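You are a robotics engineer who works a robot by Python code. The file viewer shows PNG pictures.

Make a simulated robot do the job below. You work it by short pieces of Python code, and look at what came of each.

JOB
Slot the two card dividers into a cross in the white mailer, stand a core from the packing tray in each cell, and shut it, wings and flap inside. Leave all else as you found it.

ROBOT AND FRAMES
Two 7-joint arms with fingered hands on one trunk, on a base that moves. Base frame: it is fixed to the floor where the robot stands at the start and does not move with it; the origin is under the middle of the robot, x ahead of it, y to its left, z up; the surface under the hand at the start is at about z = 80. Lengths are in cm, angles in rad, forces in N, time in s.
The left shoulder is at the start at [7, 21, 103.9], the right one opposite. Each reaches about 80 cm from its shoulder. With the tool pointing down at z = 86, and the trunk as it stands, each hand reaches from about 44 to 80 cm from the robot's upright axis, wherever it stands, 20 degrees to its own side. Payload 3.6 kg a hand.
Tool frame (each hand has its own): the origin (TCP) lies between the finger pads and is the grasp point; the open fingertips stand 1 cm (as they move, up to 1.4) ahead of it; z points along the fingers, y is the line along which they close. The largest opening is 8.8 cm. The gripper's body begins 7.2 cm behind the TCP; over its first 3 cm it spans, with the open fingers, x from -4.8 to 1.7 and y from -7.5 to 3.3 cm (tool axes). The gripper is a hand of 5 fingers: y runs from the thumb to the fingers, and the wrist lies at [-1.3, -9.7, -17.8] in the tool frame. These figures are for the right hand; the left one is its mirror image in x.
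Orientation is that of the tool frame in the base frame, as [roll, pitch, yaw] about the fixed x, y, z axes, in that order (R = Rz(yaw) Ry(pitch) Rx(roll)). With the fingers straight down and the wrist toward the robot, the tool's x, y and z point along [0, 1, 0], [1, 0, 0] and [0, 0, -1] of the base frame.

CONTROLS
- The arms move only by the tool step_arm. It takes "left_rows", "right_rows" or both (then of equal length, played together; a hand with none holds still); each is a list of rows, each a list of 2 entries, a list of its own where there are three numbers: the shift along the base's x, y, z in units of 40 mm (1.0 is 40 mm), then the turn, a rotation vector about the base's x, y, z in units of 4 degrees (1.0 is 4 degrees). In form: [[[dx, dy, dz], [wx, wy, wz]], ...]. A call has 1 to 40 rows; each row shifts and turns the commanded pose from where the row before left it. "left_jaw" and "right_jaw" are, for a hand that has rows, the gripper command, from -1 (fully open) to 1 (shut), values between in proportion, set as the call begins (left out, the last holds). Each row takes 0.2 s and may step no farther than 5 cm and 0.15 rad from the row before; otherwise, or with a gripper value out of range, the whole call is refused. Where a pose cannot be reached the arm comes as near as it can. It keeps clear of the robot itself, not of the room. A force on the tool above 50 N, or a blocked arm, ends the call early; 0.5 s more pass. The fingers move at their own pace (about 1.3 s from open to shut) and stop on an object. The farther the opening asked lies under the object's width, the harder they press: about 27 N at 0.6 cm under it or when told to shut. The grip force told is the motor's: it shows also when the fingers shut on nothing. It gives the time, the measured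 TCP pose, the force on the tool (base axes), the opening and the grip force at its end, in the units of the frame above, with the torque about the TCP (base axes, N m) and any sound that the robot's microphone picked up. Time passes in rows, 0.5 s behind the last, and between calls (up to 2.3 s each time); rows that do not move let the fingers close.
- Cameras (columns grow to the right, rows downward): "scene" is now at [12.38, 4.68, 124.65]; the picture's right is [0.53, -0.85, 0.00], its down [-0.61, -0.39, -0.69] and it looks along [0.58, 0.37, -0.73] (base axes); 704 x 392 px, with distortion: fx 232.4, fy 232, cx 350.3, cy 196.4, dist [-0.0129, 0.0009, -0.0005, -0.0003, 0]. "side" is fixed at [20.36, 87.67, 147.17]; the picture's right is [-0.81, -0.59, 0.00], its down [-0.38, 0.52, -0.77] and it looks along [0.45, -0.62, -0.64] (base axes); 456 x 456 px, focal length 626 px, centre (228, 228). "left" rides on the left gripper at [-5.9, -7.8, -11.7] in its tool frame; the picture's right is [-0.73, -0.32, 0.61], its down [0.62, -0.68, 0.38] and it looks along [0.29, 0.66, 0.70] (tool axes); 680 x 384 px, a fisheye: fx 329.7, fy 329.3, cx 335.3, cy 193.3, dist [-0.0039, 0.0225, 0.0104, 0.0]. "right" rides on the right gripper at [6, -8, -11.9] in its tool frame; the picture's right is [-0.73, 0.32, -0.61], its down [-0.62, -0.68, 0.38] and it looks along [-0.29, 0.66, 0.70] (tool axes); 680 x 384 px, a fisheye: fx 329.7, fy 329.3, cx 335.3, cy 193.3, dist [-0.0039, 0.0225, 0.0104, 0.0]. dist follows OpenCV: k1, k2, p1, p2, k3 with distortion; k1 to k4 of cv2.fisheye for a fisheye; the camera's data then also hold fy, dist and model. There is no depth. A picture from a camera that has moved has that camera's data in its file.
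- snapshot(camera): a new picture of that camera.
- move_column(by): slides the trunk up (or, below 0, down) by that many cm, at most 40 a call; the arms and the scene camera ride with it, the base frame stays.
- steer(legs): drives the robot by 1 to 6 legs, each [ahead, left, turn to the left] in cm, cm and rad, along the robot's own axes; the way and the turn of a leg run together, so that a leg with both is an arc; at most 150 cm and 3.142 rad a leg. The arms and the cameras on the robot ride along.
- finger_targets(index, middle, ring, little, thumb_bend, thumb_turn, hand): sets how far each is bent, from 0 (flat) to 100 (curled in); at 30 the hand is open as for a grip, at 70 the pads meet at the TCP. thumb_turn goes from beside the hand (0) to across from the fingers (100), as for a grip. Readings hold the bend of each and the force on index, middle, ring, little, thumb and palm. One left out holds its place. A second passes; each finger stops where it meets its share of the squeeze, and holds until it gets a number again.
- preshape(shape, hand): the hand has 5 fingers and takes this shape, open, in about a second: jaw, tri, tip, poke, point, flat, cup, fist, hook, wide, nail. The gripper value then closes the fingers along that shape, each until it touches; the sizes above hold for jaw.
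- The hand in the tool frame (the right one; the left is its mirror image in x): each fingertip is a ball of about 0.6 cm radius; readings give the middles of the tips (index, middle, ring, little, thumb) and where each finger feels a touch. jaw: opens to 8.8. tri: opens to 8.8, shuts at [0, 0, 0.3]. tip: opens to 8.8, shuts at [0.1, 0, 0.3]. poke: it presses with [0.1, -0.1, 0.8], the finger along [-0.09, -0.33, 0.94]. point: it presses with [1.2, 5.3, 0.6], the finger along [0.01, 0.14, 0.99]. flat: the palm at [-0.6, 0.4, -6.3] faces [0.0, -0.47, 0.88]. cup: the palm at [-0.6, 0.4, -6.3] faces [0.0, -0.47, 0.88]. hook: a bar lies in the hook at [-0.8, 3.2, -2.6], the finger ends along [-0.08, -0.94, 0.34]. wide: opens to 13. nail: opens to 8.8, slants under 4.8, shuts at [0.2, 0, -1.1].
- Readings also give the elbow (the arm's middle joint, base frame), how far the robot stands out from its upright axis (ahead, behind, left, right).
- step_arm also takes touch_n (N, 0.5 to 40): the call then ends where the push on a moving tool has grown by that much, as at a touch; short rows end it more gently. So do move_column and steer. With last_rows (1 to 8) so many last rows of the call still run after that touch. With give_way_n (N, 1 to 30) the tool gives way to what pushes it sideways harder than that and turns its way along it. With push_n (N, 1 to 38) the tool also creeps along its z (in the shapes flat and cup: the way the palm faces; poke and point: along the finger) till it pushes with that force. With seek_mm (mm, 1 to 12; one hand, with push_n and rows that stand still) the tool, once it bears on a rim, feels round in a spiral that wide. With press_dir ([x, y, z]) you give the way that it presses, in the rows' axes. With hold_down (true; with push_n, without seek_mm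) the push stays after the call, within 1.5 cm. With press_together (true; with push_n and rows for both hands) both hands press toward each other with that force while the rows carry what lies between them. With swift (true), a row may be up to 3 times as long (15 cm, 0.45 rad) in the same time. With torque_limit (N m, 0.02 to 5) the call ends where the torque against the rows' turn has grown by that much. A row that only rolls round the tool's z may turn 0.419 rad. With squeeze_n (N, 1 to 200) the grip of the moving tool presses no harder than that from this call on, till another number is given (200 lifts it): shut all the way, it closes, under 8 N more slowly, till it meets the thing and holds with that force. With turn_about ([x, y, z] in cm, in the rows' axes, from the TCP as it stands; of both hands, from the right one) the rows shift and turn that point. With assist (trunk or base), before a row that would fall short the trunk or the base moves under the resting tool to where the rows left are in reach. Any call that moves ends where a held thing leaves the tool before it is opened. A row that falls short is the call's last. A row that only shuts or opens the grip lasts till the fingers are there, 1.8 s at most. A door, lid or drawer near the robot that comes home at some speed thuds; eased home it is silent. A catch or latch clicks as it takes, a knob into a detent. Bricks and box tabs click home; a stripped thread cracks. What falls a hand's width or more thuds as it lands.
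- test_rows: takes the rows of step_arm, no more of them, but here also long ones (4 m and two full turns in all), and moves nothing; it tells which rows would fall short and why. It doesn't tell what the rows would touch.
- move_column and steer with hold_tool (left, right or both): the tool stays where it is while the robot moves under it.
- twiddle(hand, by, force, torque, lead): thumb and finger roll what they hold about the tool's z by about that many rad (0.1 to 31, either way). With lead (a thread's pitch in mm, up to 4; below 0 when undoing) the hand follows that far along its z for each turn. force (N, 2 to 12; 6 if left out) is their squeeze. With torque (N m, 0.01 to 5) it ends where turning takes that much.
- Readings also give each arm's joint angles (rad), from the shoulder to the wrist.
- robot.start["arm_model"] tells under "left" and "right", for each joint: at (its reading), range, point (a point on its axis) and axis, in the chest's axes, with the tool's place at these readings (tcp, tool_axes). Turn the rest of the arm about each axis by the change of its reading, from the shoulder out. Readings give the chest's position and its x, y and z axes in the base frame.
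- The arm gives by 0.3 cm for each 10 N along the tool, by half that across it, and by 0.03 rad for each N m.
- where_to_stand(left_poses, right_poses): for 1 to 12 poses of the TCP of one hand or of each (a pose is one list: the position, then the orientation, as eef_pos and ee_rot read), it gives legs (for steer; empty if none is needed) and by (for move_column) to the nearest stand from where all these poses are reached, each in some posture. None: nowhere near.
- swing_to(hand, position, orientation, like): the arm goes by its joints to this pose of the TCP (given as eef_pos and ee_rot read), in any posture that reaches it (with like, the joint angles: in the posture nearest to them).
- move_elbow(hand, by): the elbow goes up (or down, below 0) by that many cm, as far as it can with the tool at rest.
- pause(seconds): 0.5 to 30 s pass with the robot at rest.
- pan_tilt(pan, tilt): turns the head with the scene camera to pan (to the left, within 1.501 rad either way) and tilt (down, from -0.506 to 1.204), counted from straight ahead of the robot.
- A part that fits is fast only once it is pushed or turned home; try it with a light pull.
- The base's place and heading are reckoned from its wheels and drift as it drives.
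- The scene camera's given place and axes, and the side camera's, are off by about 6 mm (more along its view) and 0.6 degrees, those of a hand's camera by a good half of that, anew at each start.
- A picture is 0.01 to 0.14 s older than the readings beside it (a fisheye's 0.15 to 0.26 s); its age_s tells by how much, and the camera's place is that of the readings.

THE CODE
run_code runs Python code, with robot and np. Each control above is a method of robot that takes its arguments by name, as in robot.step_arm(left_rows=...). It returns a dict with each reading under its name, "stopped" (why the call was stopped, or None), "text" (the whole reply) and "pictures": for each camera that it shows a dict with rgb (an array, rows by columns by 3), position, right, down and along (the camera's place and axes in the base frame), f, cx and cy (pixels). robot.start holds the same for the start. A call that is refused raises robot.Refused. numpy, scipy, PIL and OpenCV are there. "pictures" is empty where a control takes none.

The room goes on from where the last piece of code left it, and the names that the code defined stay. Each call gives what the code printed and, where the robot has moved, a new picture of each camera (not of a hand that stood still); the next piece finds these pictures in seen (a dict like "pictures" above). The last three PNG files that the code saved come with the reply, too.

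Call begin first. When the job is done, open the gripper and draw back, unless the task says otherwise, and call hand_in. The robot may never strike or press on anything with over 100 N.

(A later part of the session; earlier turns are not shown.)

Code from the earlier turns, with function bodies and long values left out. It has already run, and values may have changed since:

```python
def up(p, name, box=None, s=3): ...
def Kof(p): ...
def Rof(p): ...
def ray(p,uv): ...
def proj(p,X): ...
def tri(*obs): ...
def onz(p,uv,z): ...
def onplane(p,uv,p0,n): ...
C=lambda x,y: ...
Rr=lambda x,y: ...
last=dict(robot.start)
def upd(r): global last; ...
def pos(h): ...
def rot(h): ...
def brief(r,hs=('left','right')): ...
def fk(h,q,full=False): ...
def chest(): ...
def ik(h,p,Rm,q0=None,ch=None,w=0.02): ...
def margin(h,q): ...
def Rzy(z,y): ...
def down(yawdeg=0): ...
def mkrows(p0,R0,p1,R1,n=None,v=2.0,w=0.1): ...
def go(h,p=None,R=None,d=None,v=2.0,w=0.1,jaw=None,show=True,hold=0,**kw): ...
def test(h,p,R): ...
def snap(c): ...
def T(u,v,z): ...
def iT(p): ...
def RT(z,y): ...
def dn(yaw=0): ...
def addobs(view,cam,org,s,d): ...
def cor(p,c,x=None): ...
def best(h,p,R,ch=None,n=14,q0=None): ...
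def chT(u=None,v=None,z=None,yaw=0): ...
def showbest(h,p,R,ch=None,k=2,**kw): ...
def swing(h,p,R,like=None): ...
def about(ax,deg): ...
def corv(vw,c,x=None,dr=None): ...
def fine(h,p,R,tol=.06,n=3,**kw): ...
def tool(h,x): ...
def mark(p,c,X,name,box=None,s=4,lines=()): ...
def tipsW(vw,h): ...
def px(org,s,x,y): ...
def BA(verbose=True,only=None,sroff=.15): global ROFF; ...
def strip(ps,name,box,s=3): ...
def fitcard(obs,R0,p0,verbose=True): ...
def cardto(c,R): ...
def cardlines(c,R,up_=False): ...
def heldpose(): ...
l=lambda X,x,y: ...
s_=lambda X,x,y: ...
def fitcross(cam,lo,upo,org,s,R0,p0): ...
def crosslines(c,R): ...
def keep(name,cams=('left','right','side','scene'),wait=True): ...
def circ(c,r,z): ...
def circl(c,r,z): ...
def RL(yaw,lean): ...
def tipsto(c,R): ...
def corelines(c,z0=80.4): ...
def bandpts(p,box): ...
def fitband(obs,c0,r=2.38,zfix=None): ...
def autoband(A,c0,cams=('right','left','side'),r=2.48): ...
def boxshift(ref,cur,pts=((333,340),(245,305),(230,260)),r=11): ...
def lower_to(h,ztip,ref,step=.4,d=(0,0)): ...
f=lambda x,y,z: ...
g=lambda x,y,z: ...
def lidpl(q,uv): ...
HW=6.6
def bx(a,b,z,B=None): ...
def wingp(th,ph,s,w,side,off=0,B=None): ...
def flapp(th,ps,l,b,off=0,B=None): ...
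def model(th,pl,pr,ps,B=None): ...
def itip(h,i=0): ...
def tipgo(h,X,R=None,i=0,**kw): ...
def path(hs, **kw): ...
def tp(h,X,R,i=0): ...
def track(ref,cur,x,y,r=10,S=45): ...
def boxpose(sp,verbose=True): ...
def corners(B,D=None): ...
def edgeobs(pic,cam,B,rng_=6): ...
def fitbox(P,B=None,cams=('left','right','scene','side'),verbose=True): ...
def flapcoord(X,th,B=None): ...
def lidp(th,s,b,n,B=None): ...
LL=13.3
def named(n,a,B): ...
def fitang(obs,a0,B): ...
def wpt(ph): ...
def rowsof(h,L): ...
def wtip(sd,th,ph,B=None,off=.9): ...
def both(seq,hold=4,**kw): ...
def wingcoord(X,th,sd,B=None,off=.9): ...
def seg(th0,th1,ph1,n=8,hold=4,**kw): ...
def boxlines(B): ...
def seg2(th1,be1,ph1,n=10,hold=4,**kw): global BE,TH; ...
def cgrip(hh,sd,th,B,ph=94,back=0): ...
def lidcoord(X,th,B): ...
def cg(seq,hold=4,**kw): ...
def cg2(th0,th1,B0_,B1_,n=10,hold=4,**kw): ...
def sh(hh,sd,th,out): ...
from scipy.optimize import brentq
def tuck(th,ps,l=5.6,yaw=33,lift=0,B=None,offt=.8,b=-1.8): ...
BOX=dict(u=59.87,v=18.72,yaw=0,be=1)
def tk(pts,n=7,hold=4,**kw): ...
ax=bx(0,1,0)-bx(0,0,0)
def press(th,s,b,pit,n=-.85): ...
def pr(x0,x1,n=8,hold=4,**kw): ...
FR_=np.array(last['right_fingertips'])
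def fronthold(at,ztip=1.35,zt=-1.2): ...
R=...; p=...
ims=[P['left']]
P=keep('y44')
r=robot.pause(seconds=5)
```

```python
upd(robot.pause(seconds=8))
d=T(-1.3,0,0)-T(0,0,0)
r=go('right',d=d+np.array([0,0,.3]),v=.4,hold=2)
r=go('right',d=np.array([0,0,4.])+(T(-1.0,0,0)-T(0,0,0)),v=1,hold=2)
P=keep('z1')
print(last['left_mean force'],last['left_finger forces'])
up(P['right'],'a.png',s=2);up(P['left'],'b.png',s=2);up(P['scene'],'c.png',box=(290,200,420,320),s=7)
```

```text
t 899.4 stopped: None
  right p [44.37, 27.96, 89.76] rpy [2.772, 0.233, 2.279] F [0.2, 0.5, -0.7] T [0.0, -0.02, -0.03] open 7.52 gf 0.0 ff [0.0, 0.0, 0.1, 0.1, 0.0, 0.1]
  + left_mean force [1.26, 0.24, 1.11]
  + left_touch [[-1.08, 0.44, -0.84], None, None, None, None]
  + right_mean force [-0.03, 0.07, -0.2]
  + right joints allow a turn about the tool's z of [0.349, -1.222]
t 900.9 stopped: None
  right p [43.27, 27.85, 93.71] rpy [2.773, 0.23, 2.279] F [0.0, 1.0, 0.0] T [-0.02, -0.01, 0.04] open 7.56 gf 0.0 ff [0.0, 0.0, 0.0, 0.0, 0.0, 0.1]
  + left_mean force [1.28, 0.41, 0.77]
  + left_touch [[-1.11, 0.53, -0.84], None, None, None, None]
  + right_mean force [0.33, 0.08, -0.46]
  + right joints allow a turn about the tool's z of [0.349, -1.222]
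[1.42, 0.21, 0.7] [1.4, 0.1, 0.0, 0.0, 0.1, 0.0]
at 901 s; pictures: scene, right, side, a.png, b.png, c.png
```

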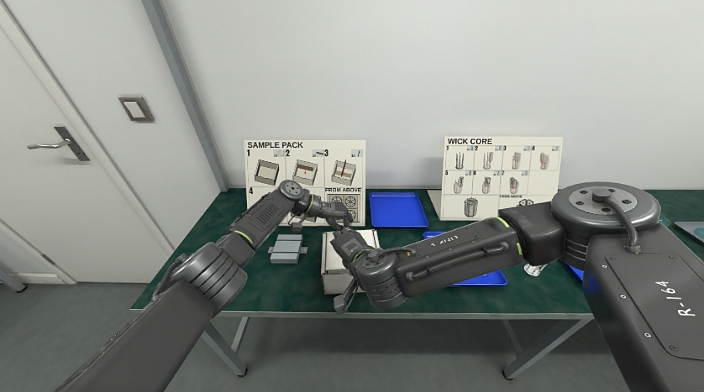

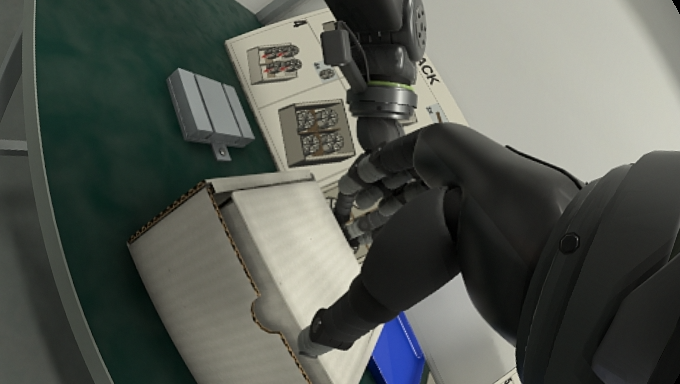

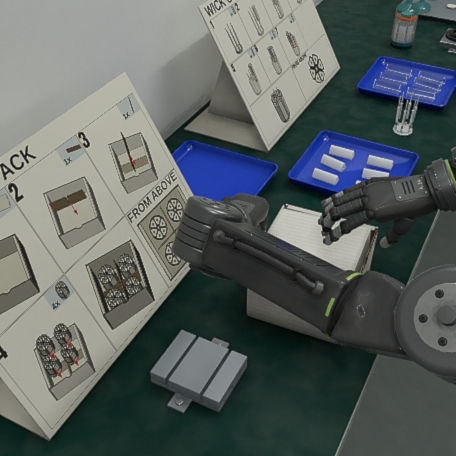

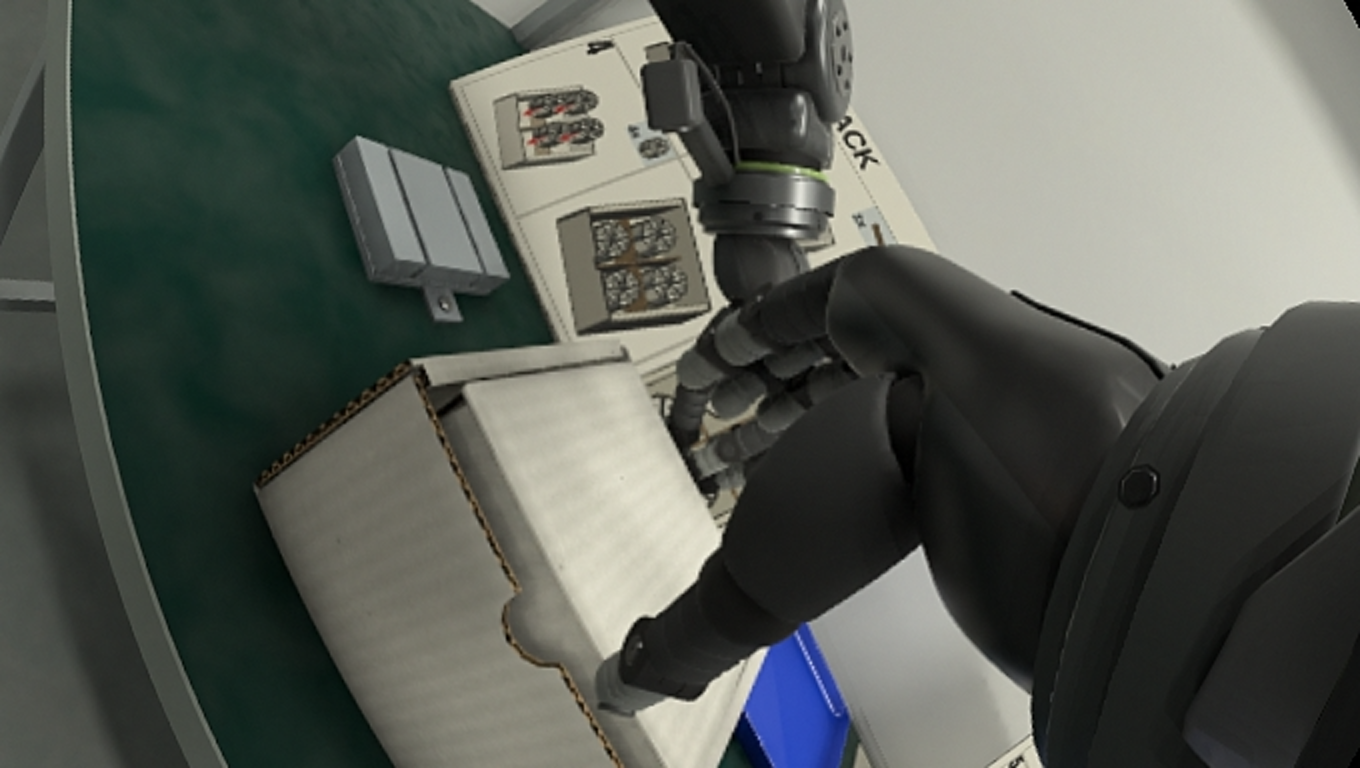

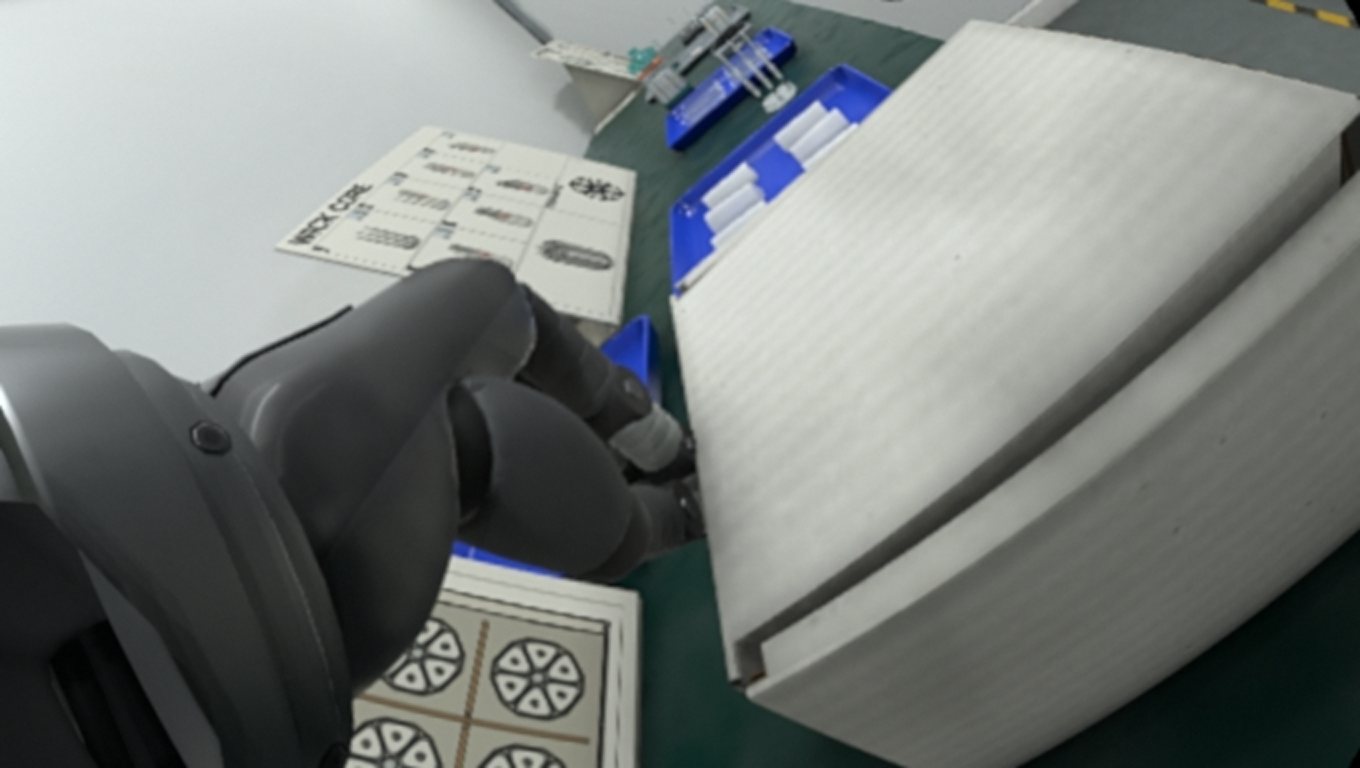

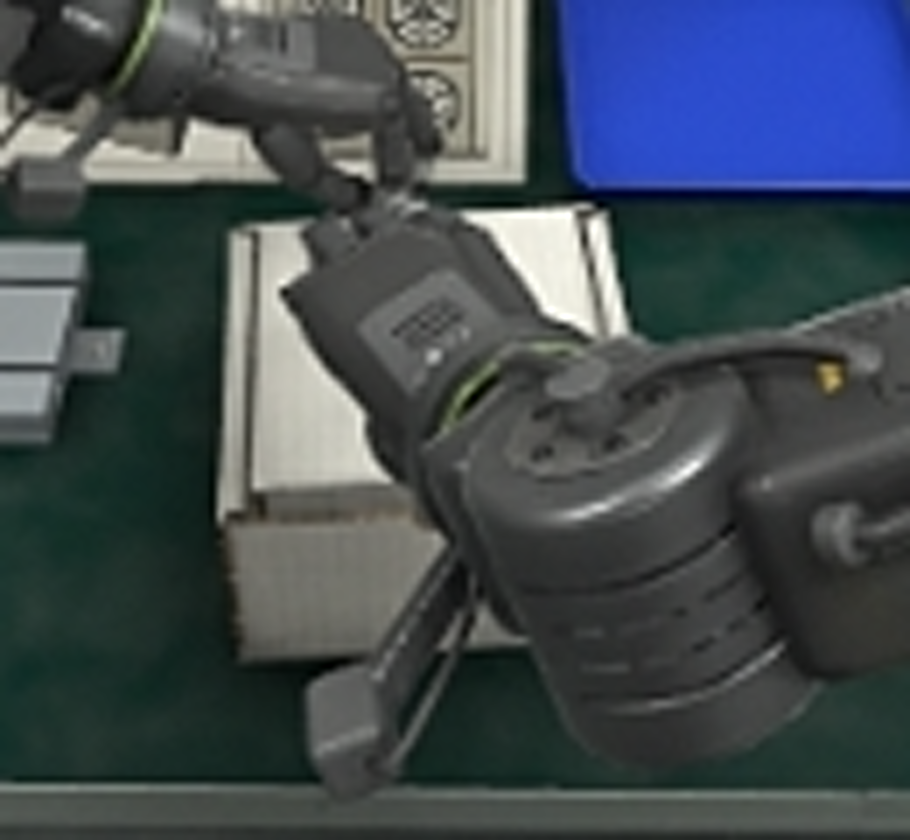

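```python
print(FR_, last['right_fingertips'])
B=fitbox(P)
print(itip('right',0),itip('right',4),itip('left',0))
```

```text
[[ 0.51  4.34  0.24]
 [-0.84  4.29  0.25]
 [-2.33  4.79  0.  ]
 [-3.82  5.13 -1.83]
 [-0.92 -4.88 -0.1 ]] [[0.6, 4.32, 0.36], [-0.84, 4.29, 0.25], [-2.33, 4.79, 0.0], [-3.82, 5.13, -1.83], [-0.85, -4.51, 0.12]]
box {'u': 60.4, 'v': 18.65, 'yaw': 2.31} n 94 rms 1.11
[45.9 31.2 94.8] [40.93 24.2  92.25] [57.04 30.23 88.16]
at 901 s; pictures: none, as the robot has not moved
```

```python
BOX=dict(B,be=1)
def lidl(th,B=None):
    c=[lidp(th,s,b,0,B) for s,b in[(0,HW),(LL,HW),(LL,-HW),(0,-HW),(0,HW)]]
    return list(zip(c[:-1],c[1:]))
print(LL,HW)
mark(P['right'],'right',[lidp(t,LL,b,0) for t in (0,3,6,9) for b in (HW,-HW)],'a.png',box=(100,130,420,384),s=4,lines=boxlines(BOX)+lidl(5))
mark(P['left'],'left',[lidp(t,LL,b,0) for t in (0,3,6,9) for b in (HW,-HW)],'b.png',box=(320,0,680,384),s=3,lines=boxlines(BOX)+lidl(5))
print(iT(itip('right',0)),iT(itip('right',4)),iT(itip('left',0)))
```

```text
13.3 6.6
[50.62 22.76 94.8 ] [44.51 16.73 92.25] [61.42 19.87 88.16]
at 901 s; pictures: a.png, b.png
```

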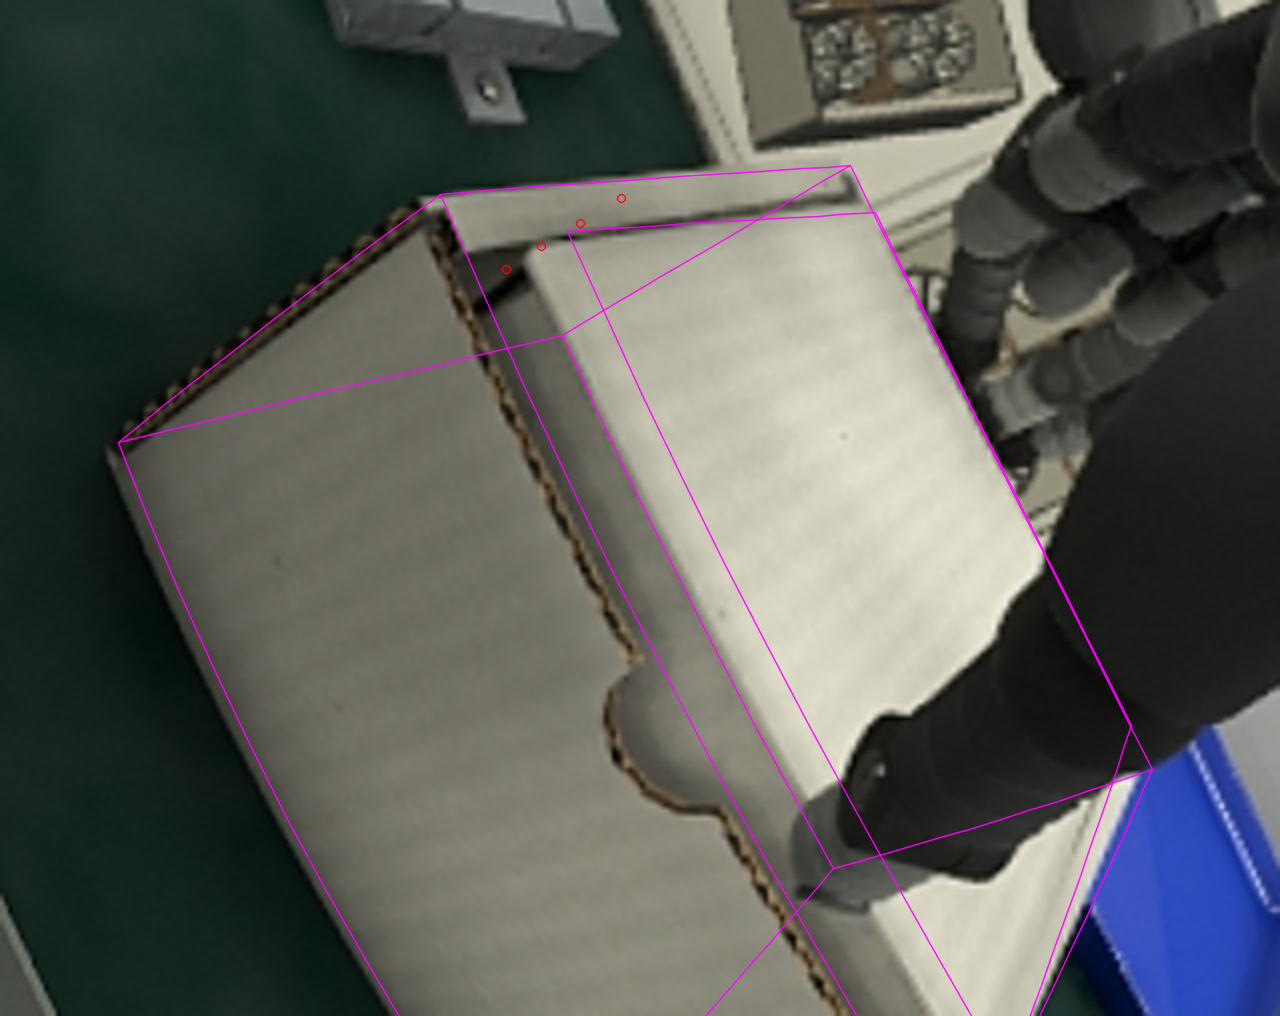

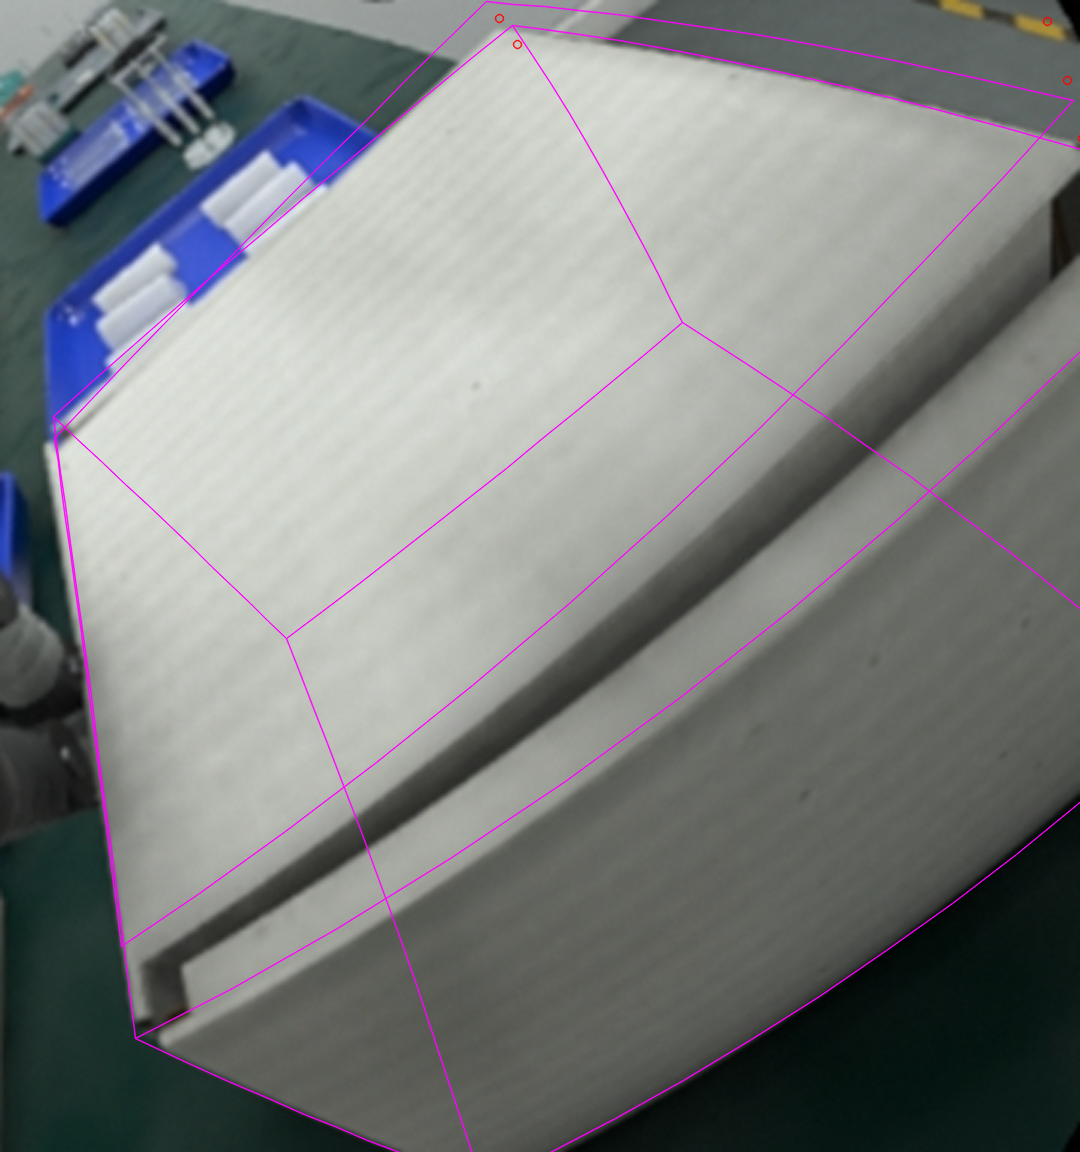

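```python
BOX=dict(u=60.2,v=18.7,yaw=2.3,be=1)
FR_=np.array(last['right_fingertips'])
p,R=press(12,11.3,0.5,20)
go('right',p,R,v=1,hold=2)
r=pr((12,11.3,.5,20,-.85),(4,11.3,.5,20,-.85),n=6,touch_n=4)
print(iT(itip('right',0)),iT(itip('right',1)))
r=pr((4,11.3,.5,20,-.85),(1,11.3,.5,20,-.85),n=6,touch_n=4)
print(iT(itip('right',0)),iT(itip('right',1)))
P=keep('z2')
up(P['right'],'a.png',s=2);up(P['left'],'b.png',s=2)
```

```text
t 902.9 stopped: None
  right p [42.89, 23.67, 91.57] rpy [2.84, 0.186, 2.294] F [-0.7, -0.1, 1.0] T [0.01, -0.01, 0.01] open 7.56 gf 0.0 ff [0.0, 0.0, 0.0, 0.0, 0.0, 0.0]
  + left_mean force [1.11, 0.12, 1.0]
  + left_touch [[-1.1, 0.52, -0.79], None, None, None, None]
  + right_mean force [-0.32, -0.23, -0.28]
  + right joints allow a turn about the tool's z of [0.349, -1.047]
[ 4.   11.3   0.5  20.   -0.85] R [-0.15  0.21 -0.2 ] [0.0, 0.0, 0.1, 0.0, 0.0, 0.0] L [1.38 0.03 0.69] [1.3, 0.0]
[49.09 18.67 91.13] [49.76 17.45 91.49]
[ 1.   11.3   0.5  20.   -0.85] R [-0.07 -0.03  0.82] [0.1, 0.0, 0.1, 0.1, 0.0, 0.1] L [1.22 0.28 0.68] [1.2, 0.0]
[49.49 19.03 90.63] [49.81 17.69 90.72]
at 908 s; pictures: scene, right, side, a.png, b.png
```

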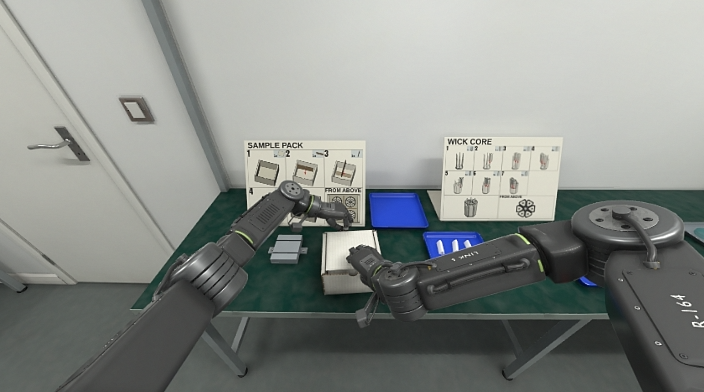

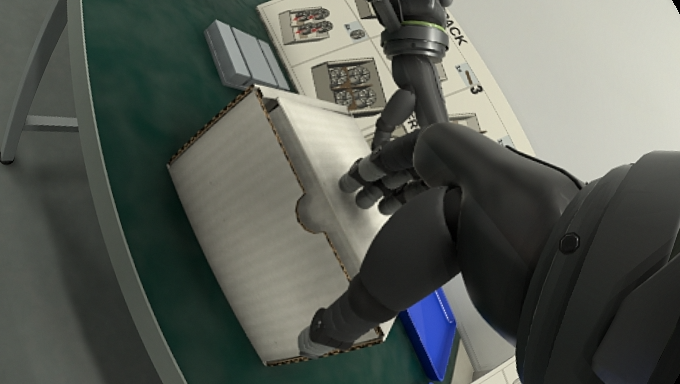

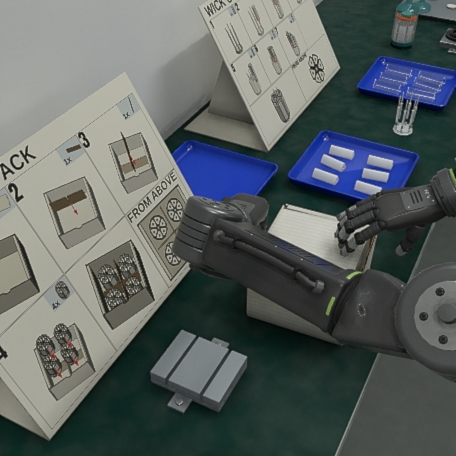

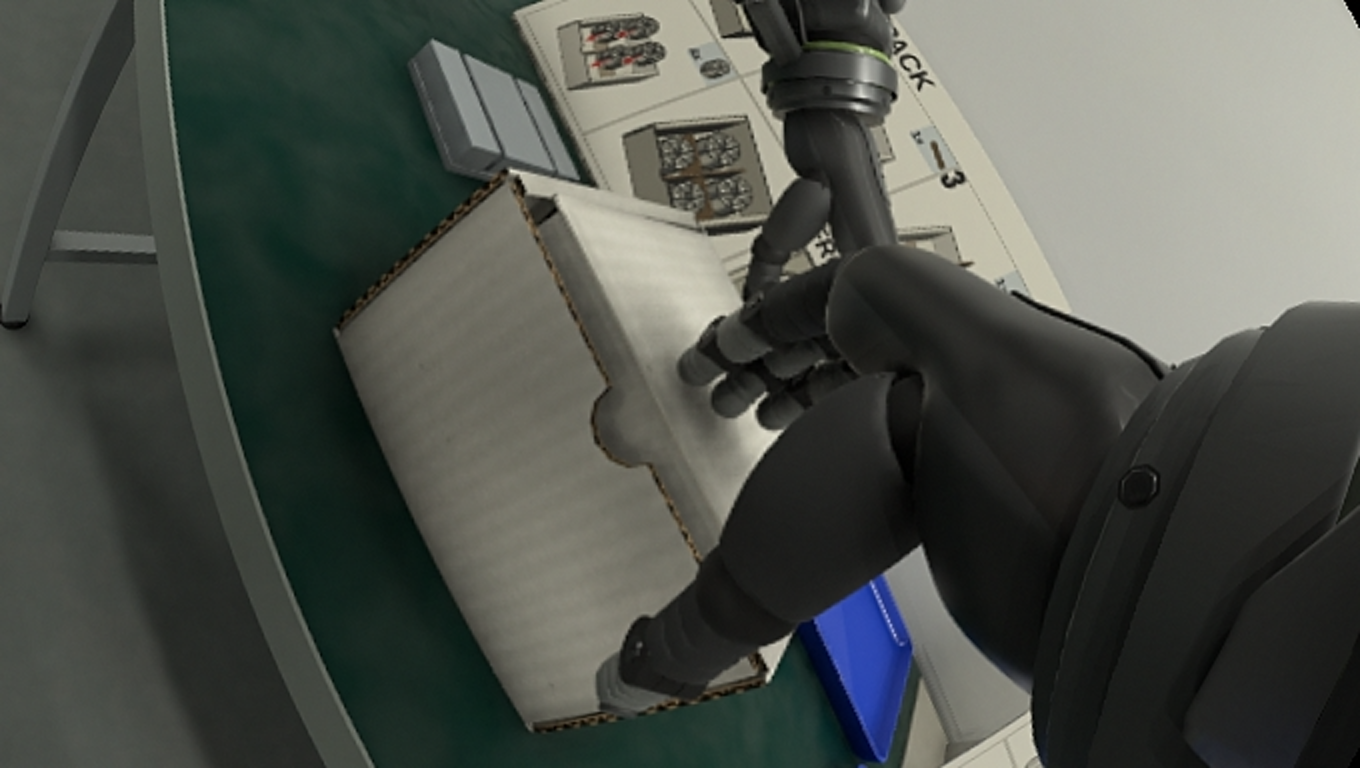

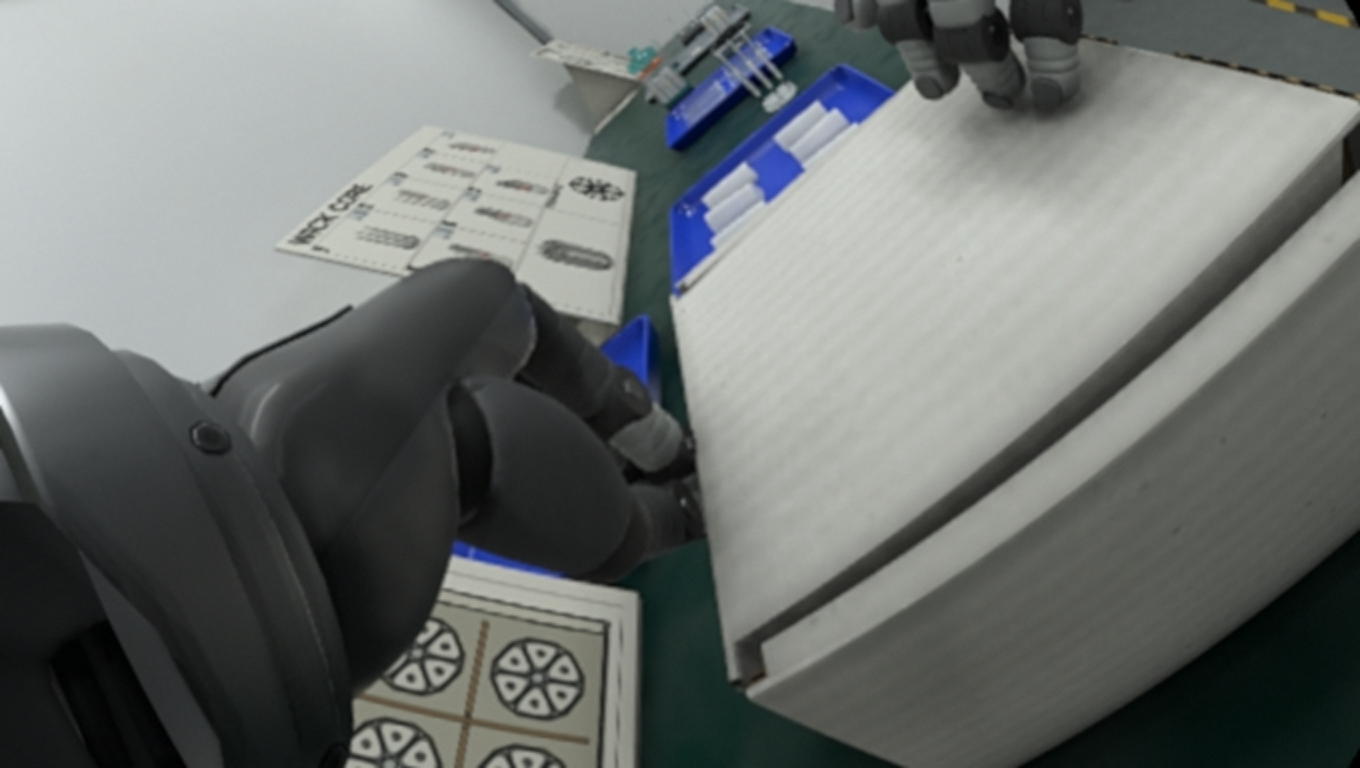

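```python
for k in range(2):
    r=go('right',d=[0,0,-.3],v=.1,hold=4,touch_n=4,show=False)
    if r['stopped']: print(r['stopped']);upd(robot.pause(seconds=.5))
    print(iT(itip('right',0)),last['right_mean force'],last['right_finger forces'],last['left_finger forces'][0],r.get('sound'))
P=keep('z3')
up(P['right'],'a.png',s=2);up(P['left'],'b.png',s=2)
```

```text
[49.57 19.07 90.27] [-0.01, 0.1, 0.57] [0.0, 0.0, 0.1, 0.0, 0.0, 0.0] 1.2 None
[49.25 18.9  90.11] [0.31, 0.08, 0.53] [0.0, 0.0, 0.1, 0.0, 0.2, 0.0] 1.1 None
at 913 s; pictures: scene, right, side, a.png, b.png
```

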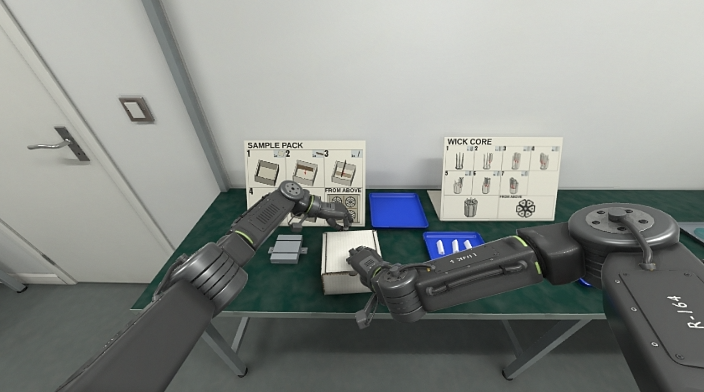

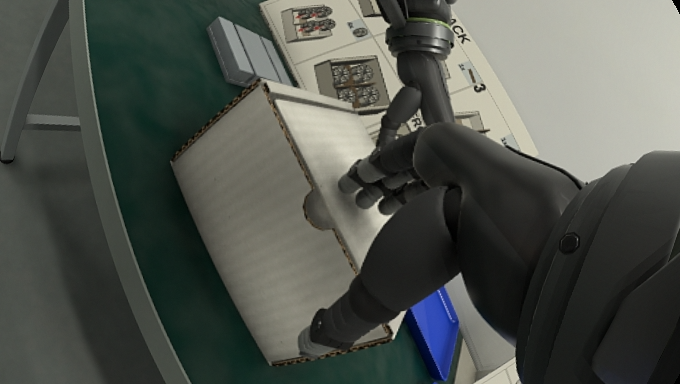

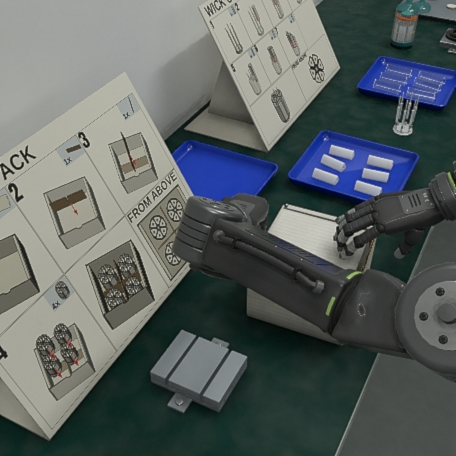

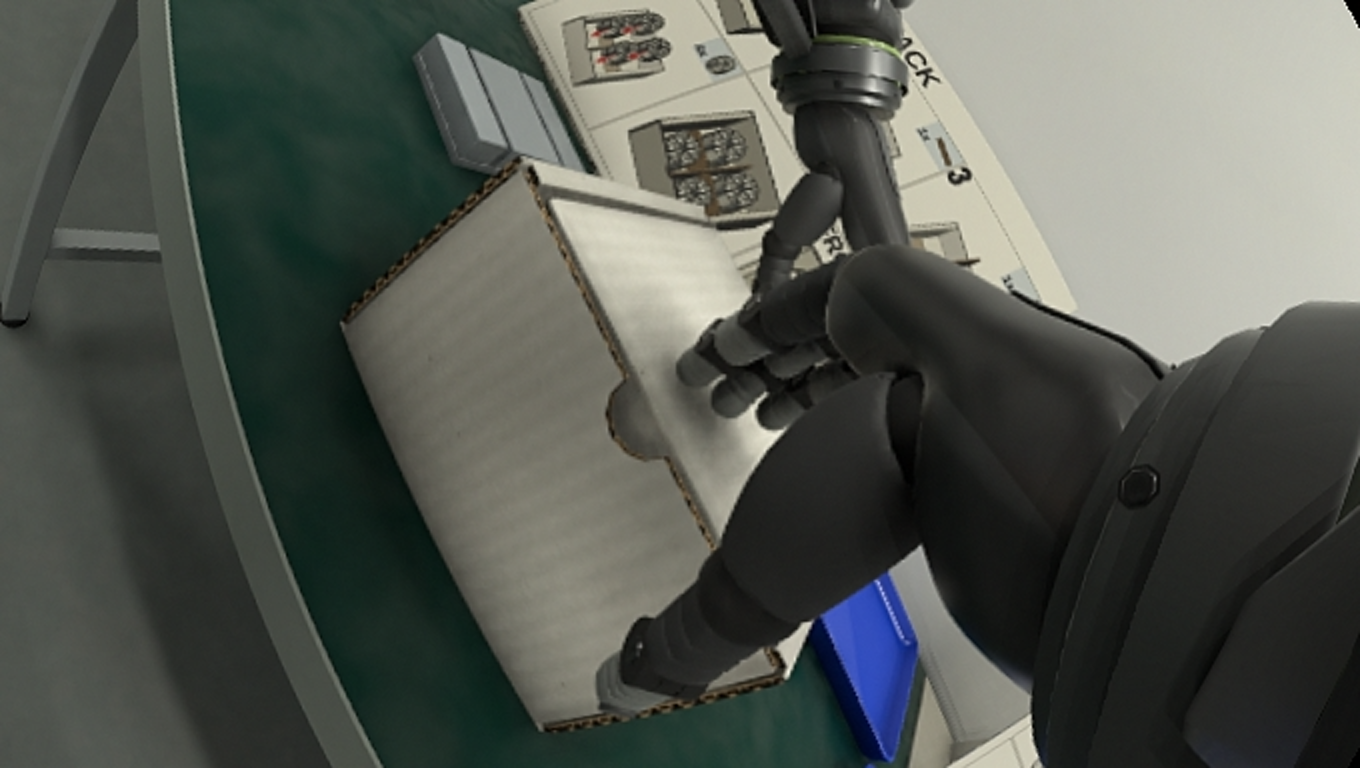

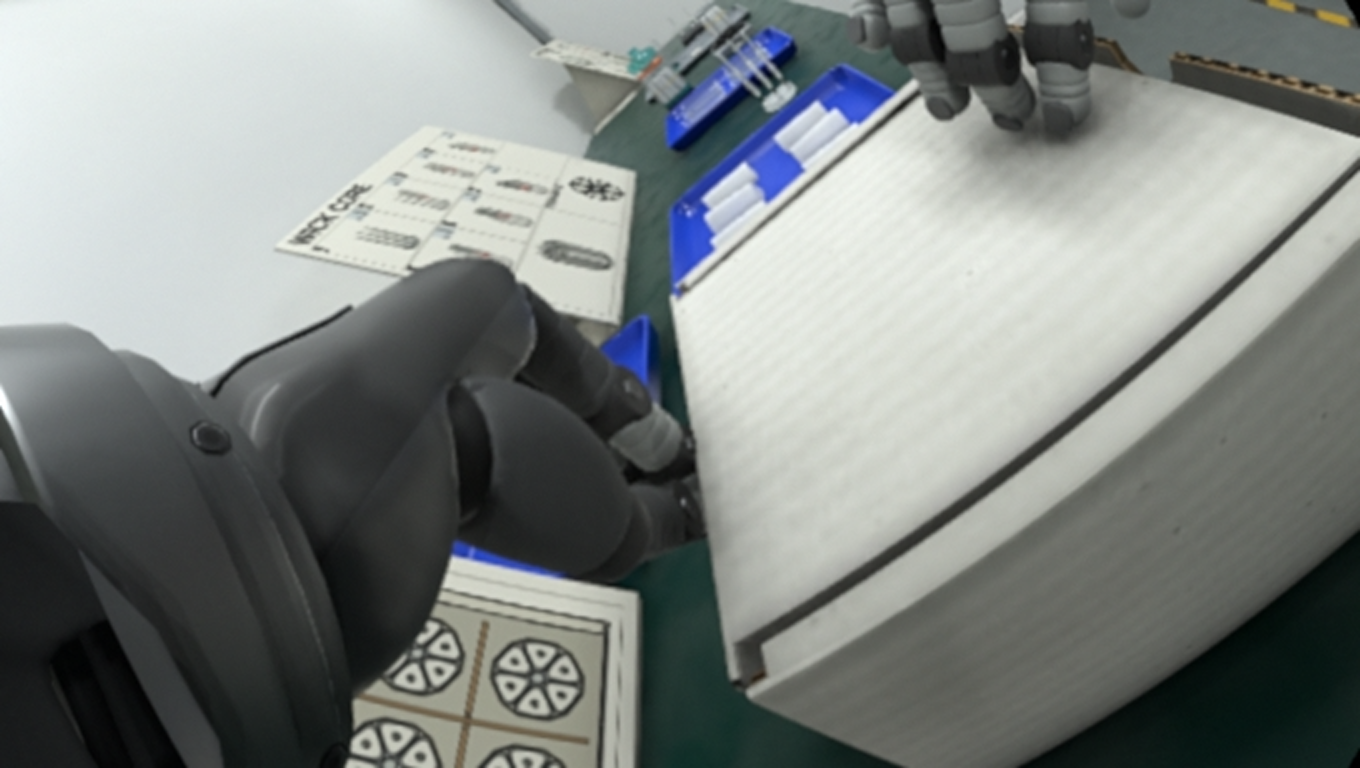

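```python
r=go('right',d=[0,0,-.2],v=.1,hold=4,touch_n=3,show=False)
if r['stopped']: print(r['stopped'])
upd(robot.pause(seconds=30))
print(iT(itip('right',0)),last['right_mean force'],last['right_finger forces'],last['left_finger forces'][0],r.get('sound'))
P=keep('z4')
up(P['right'],'a.png',s=2);up(P['left'],'b.png',s=2)
```

```text
[49.16 18.83 89.75] [0.02, 0.07, 0.22] [0.2, 0.1, 0.0, 0.0, 0.1, 0.0] 0.8 None
at 945 s; pictures: scene, side, a.png, b.png
```

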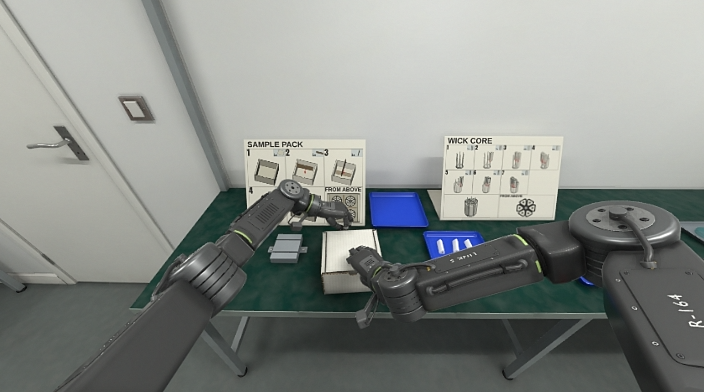

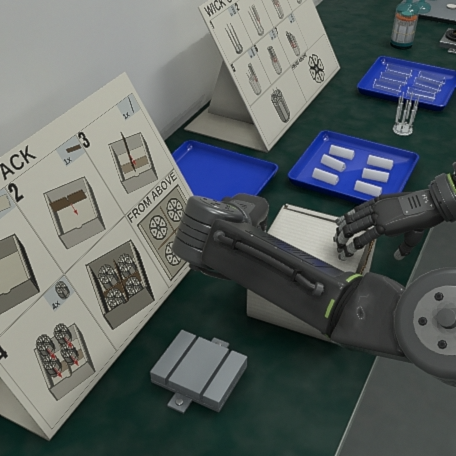

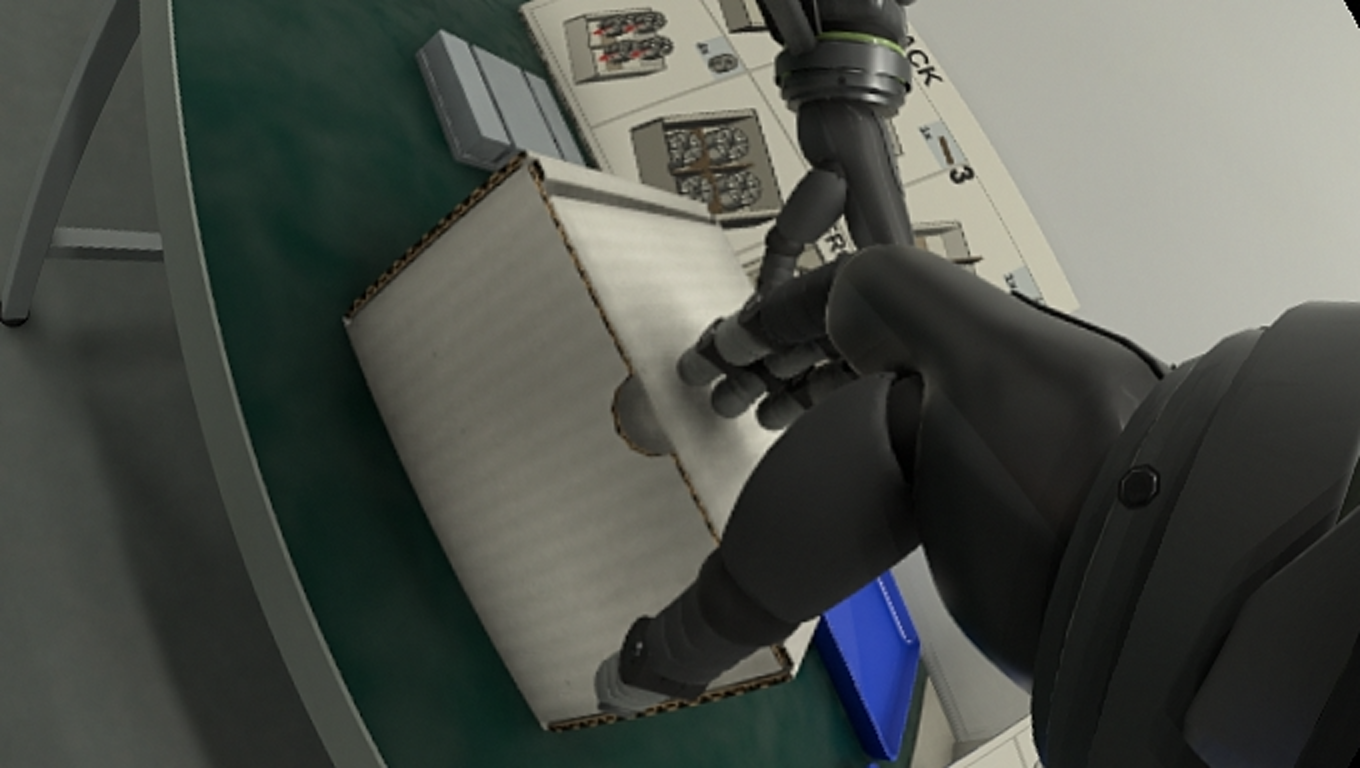

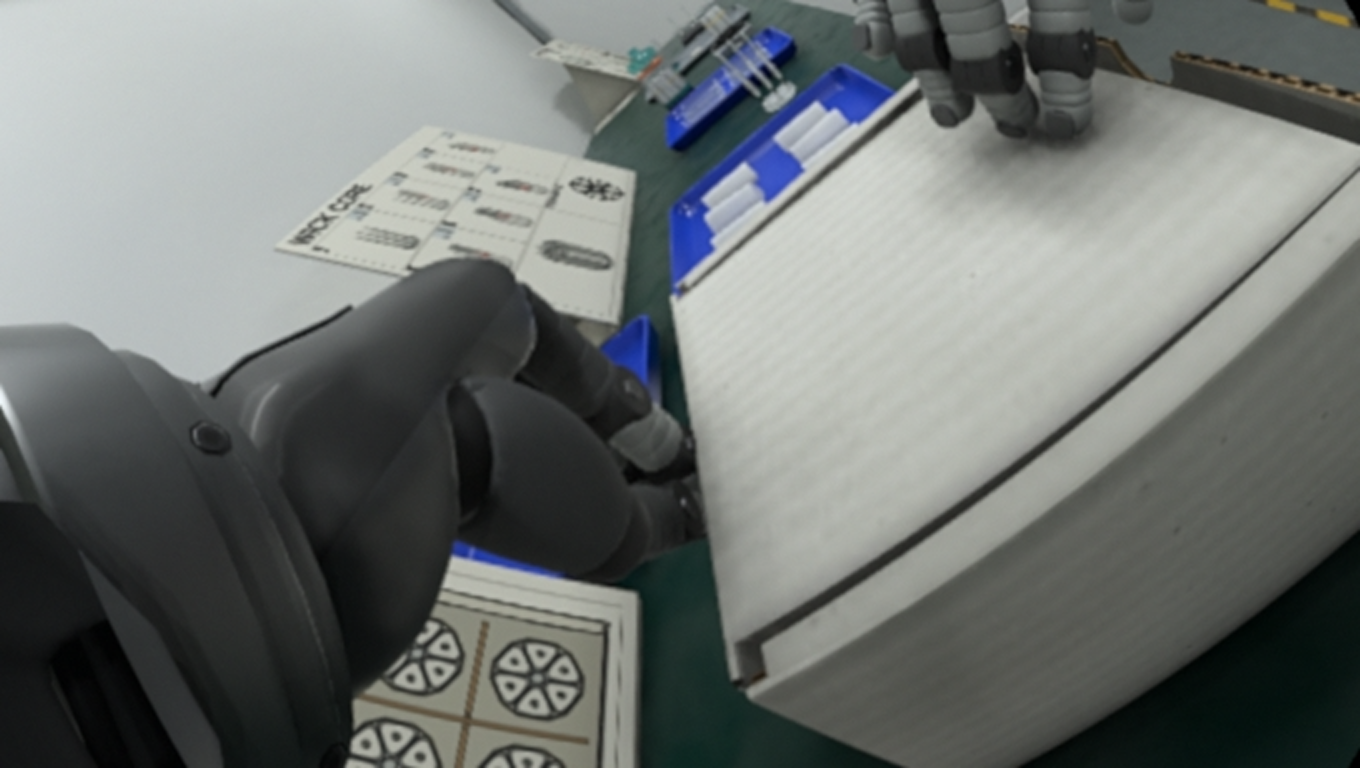

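```python
go('right',d=[0,0,1.5],v=.3,hold=2,show=False)
go('right',d=[-1,0,5],v=1,hold=2)
upd(robot.pause(seconds=5))
P=keep('z5')
up(P['right'],'a.png',s=2);up(P['left'],'b.png',s=2)
```

```text
t 948.5 stopped: None
  right p [41.25, 23.64, 95.24] rpy [2.855, 0.187, 2.296] F [-0.4, 0.6, -0.4] T [0.05, -0.02, 0.0] open 7.57 gf 0.0 ff [0.1, 0.0, 0.0, 0.1, 0.0, 0.0]
  + left_mean force [1.33, 0.33, 0.71]
  + left_touch [[-1.12, 0.48, -0.78], None, None, None, None]
  + right_mean force [0.31, 0.08, -0.1]
  + right joints allow a turn about the tool's z of [0.349, -0.873]
at 954 s; pictures: scene, right, side, a.png, b.png
```

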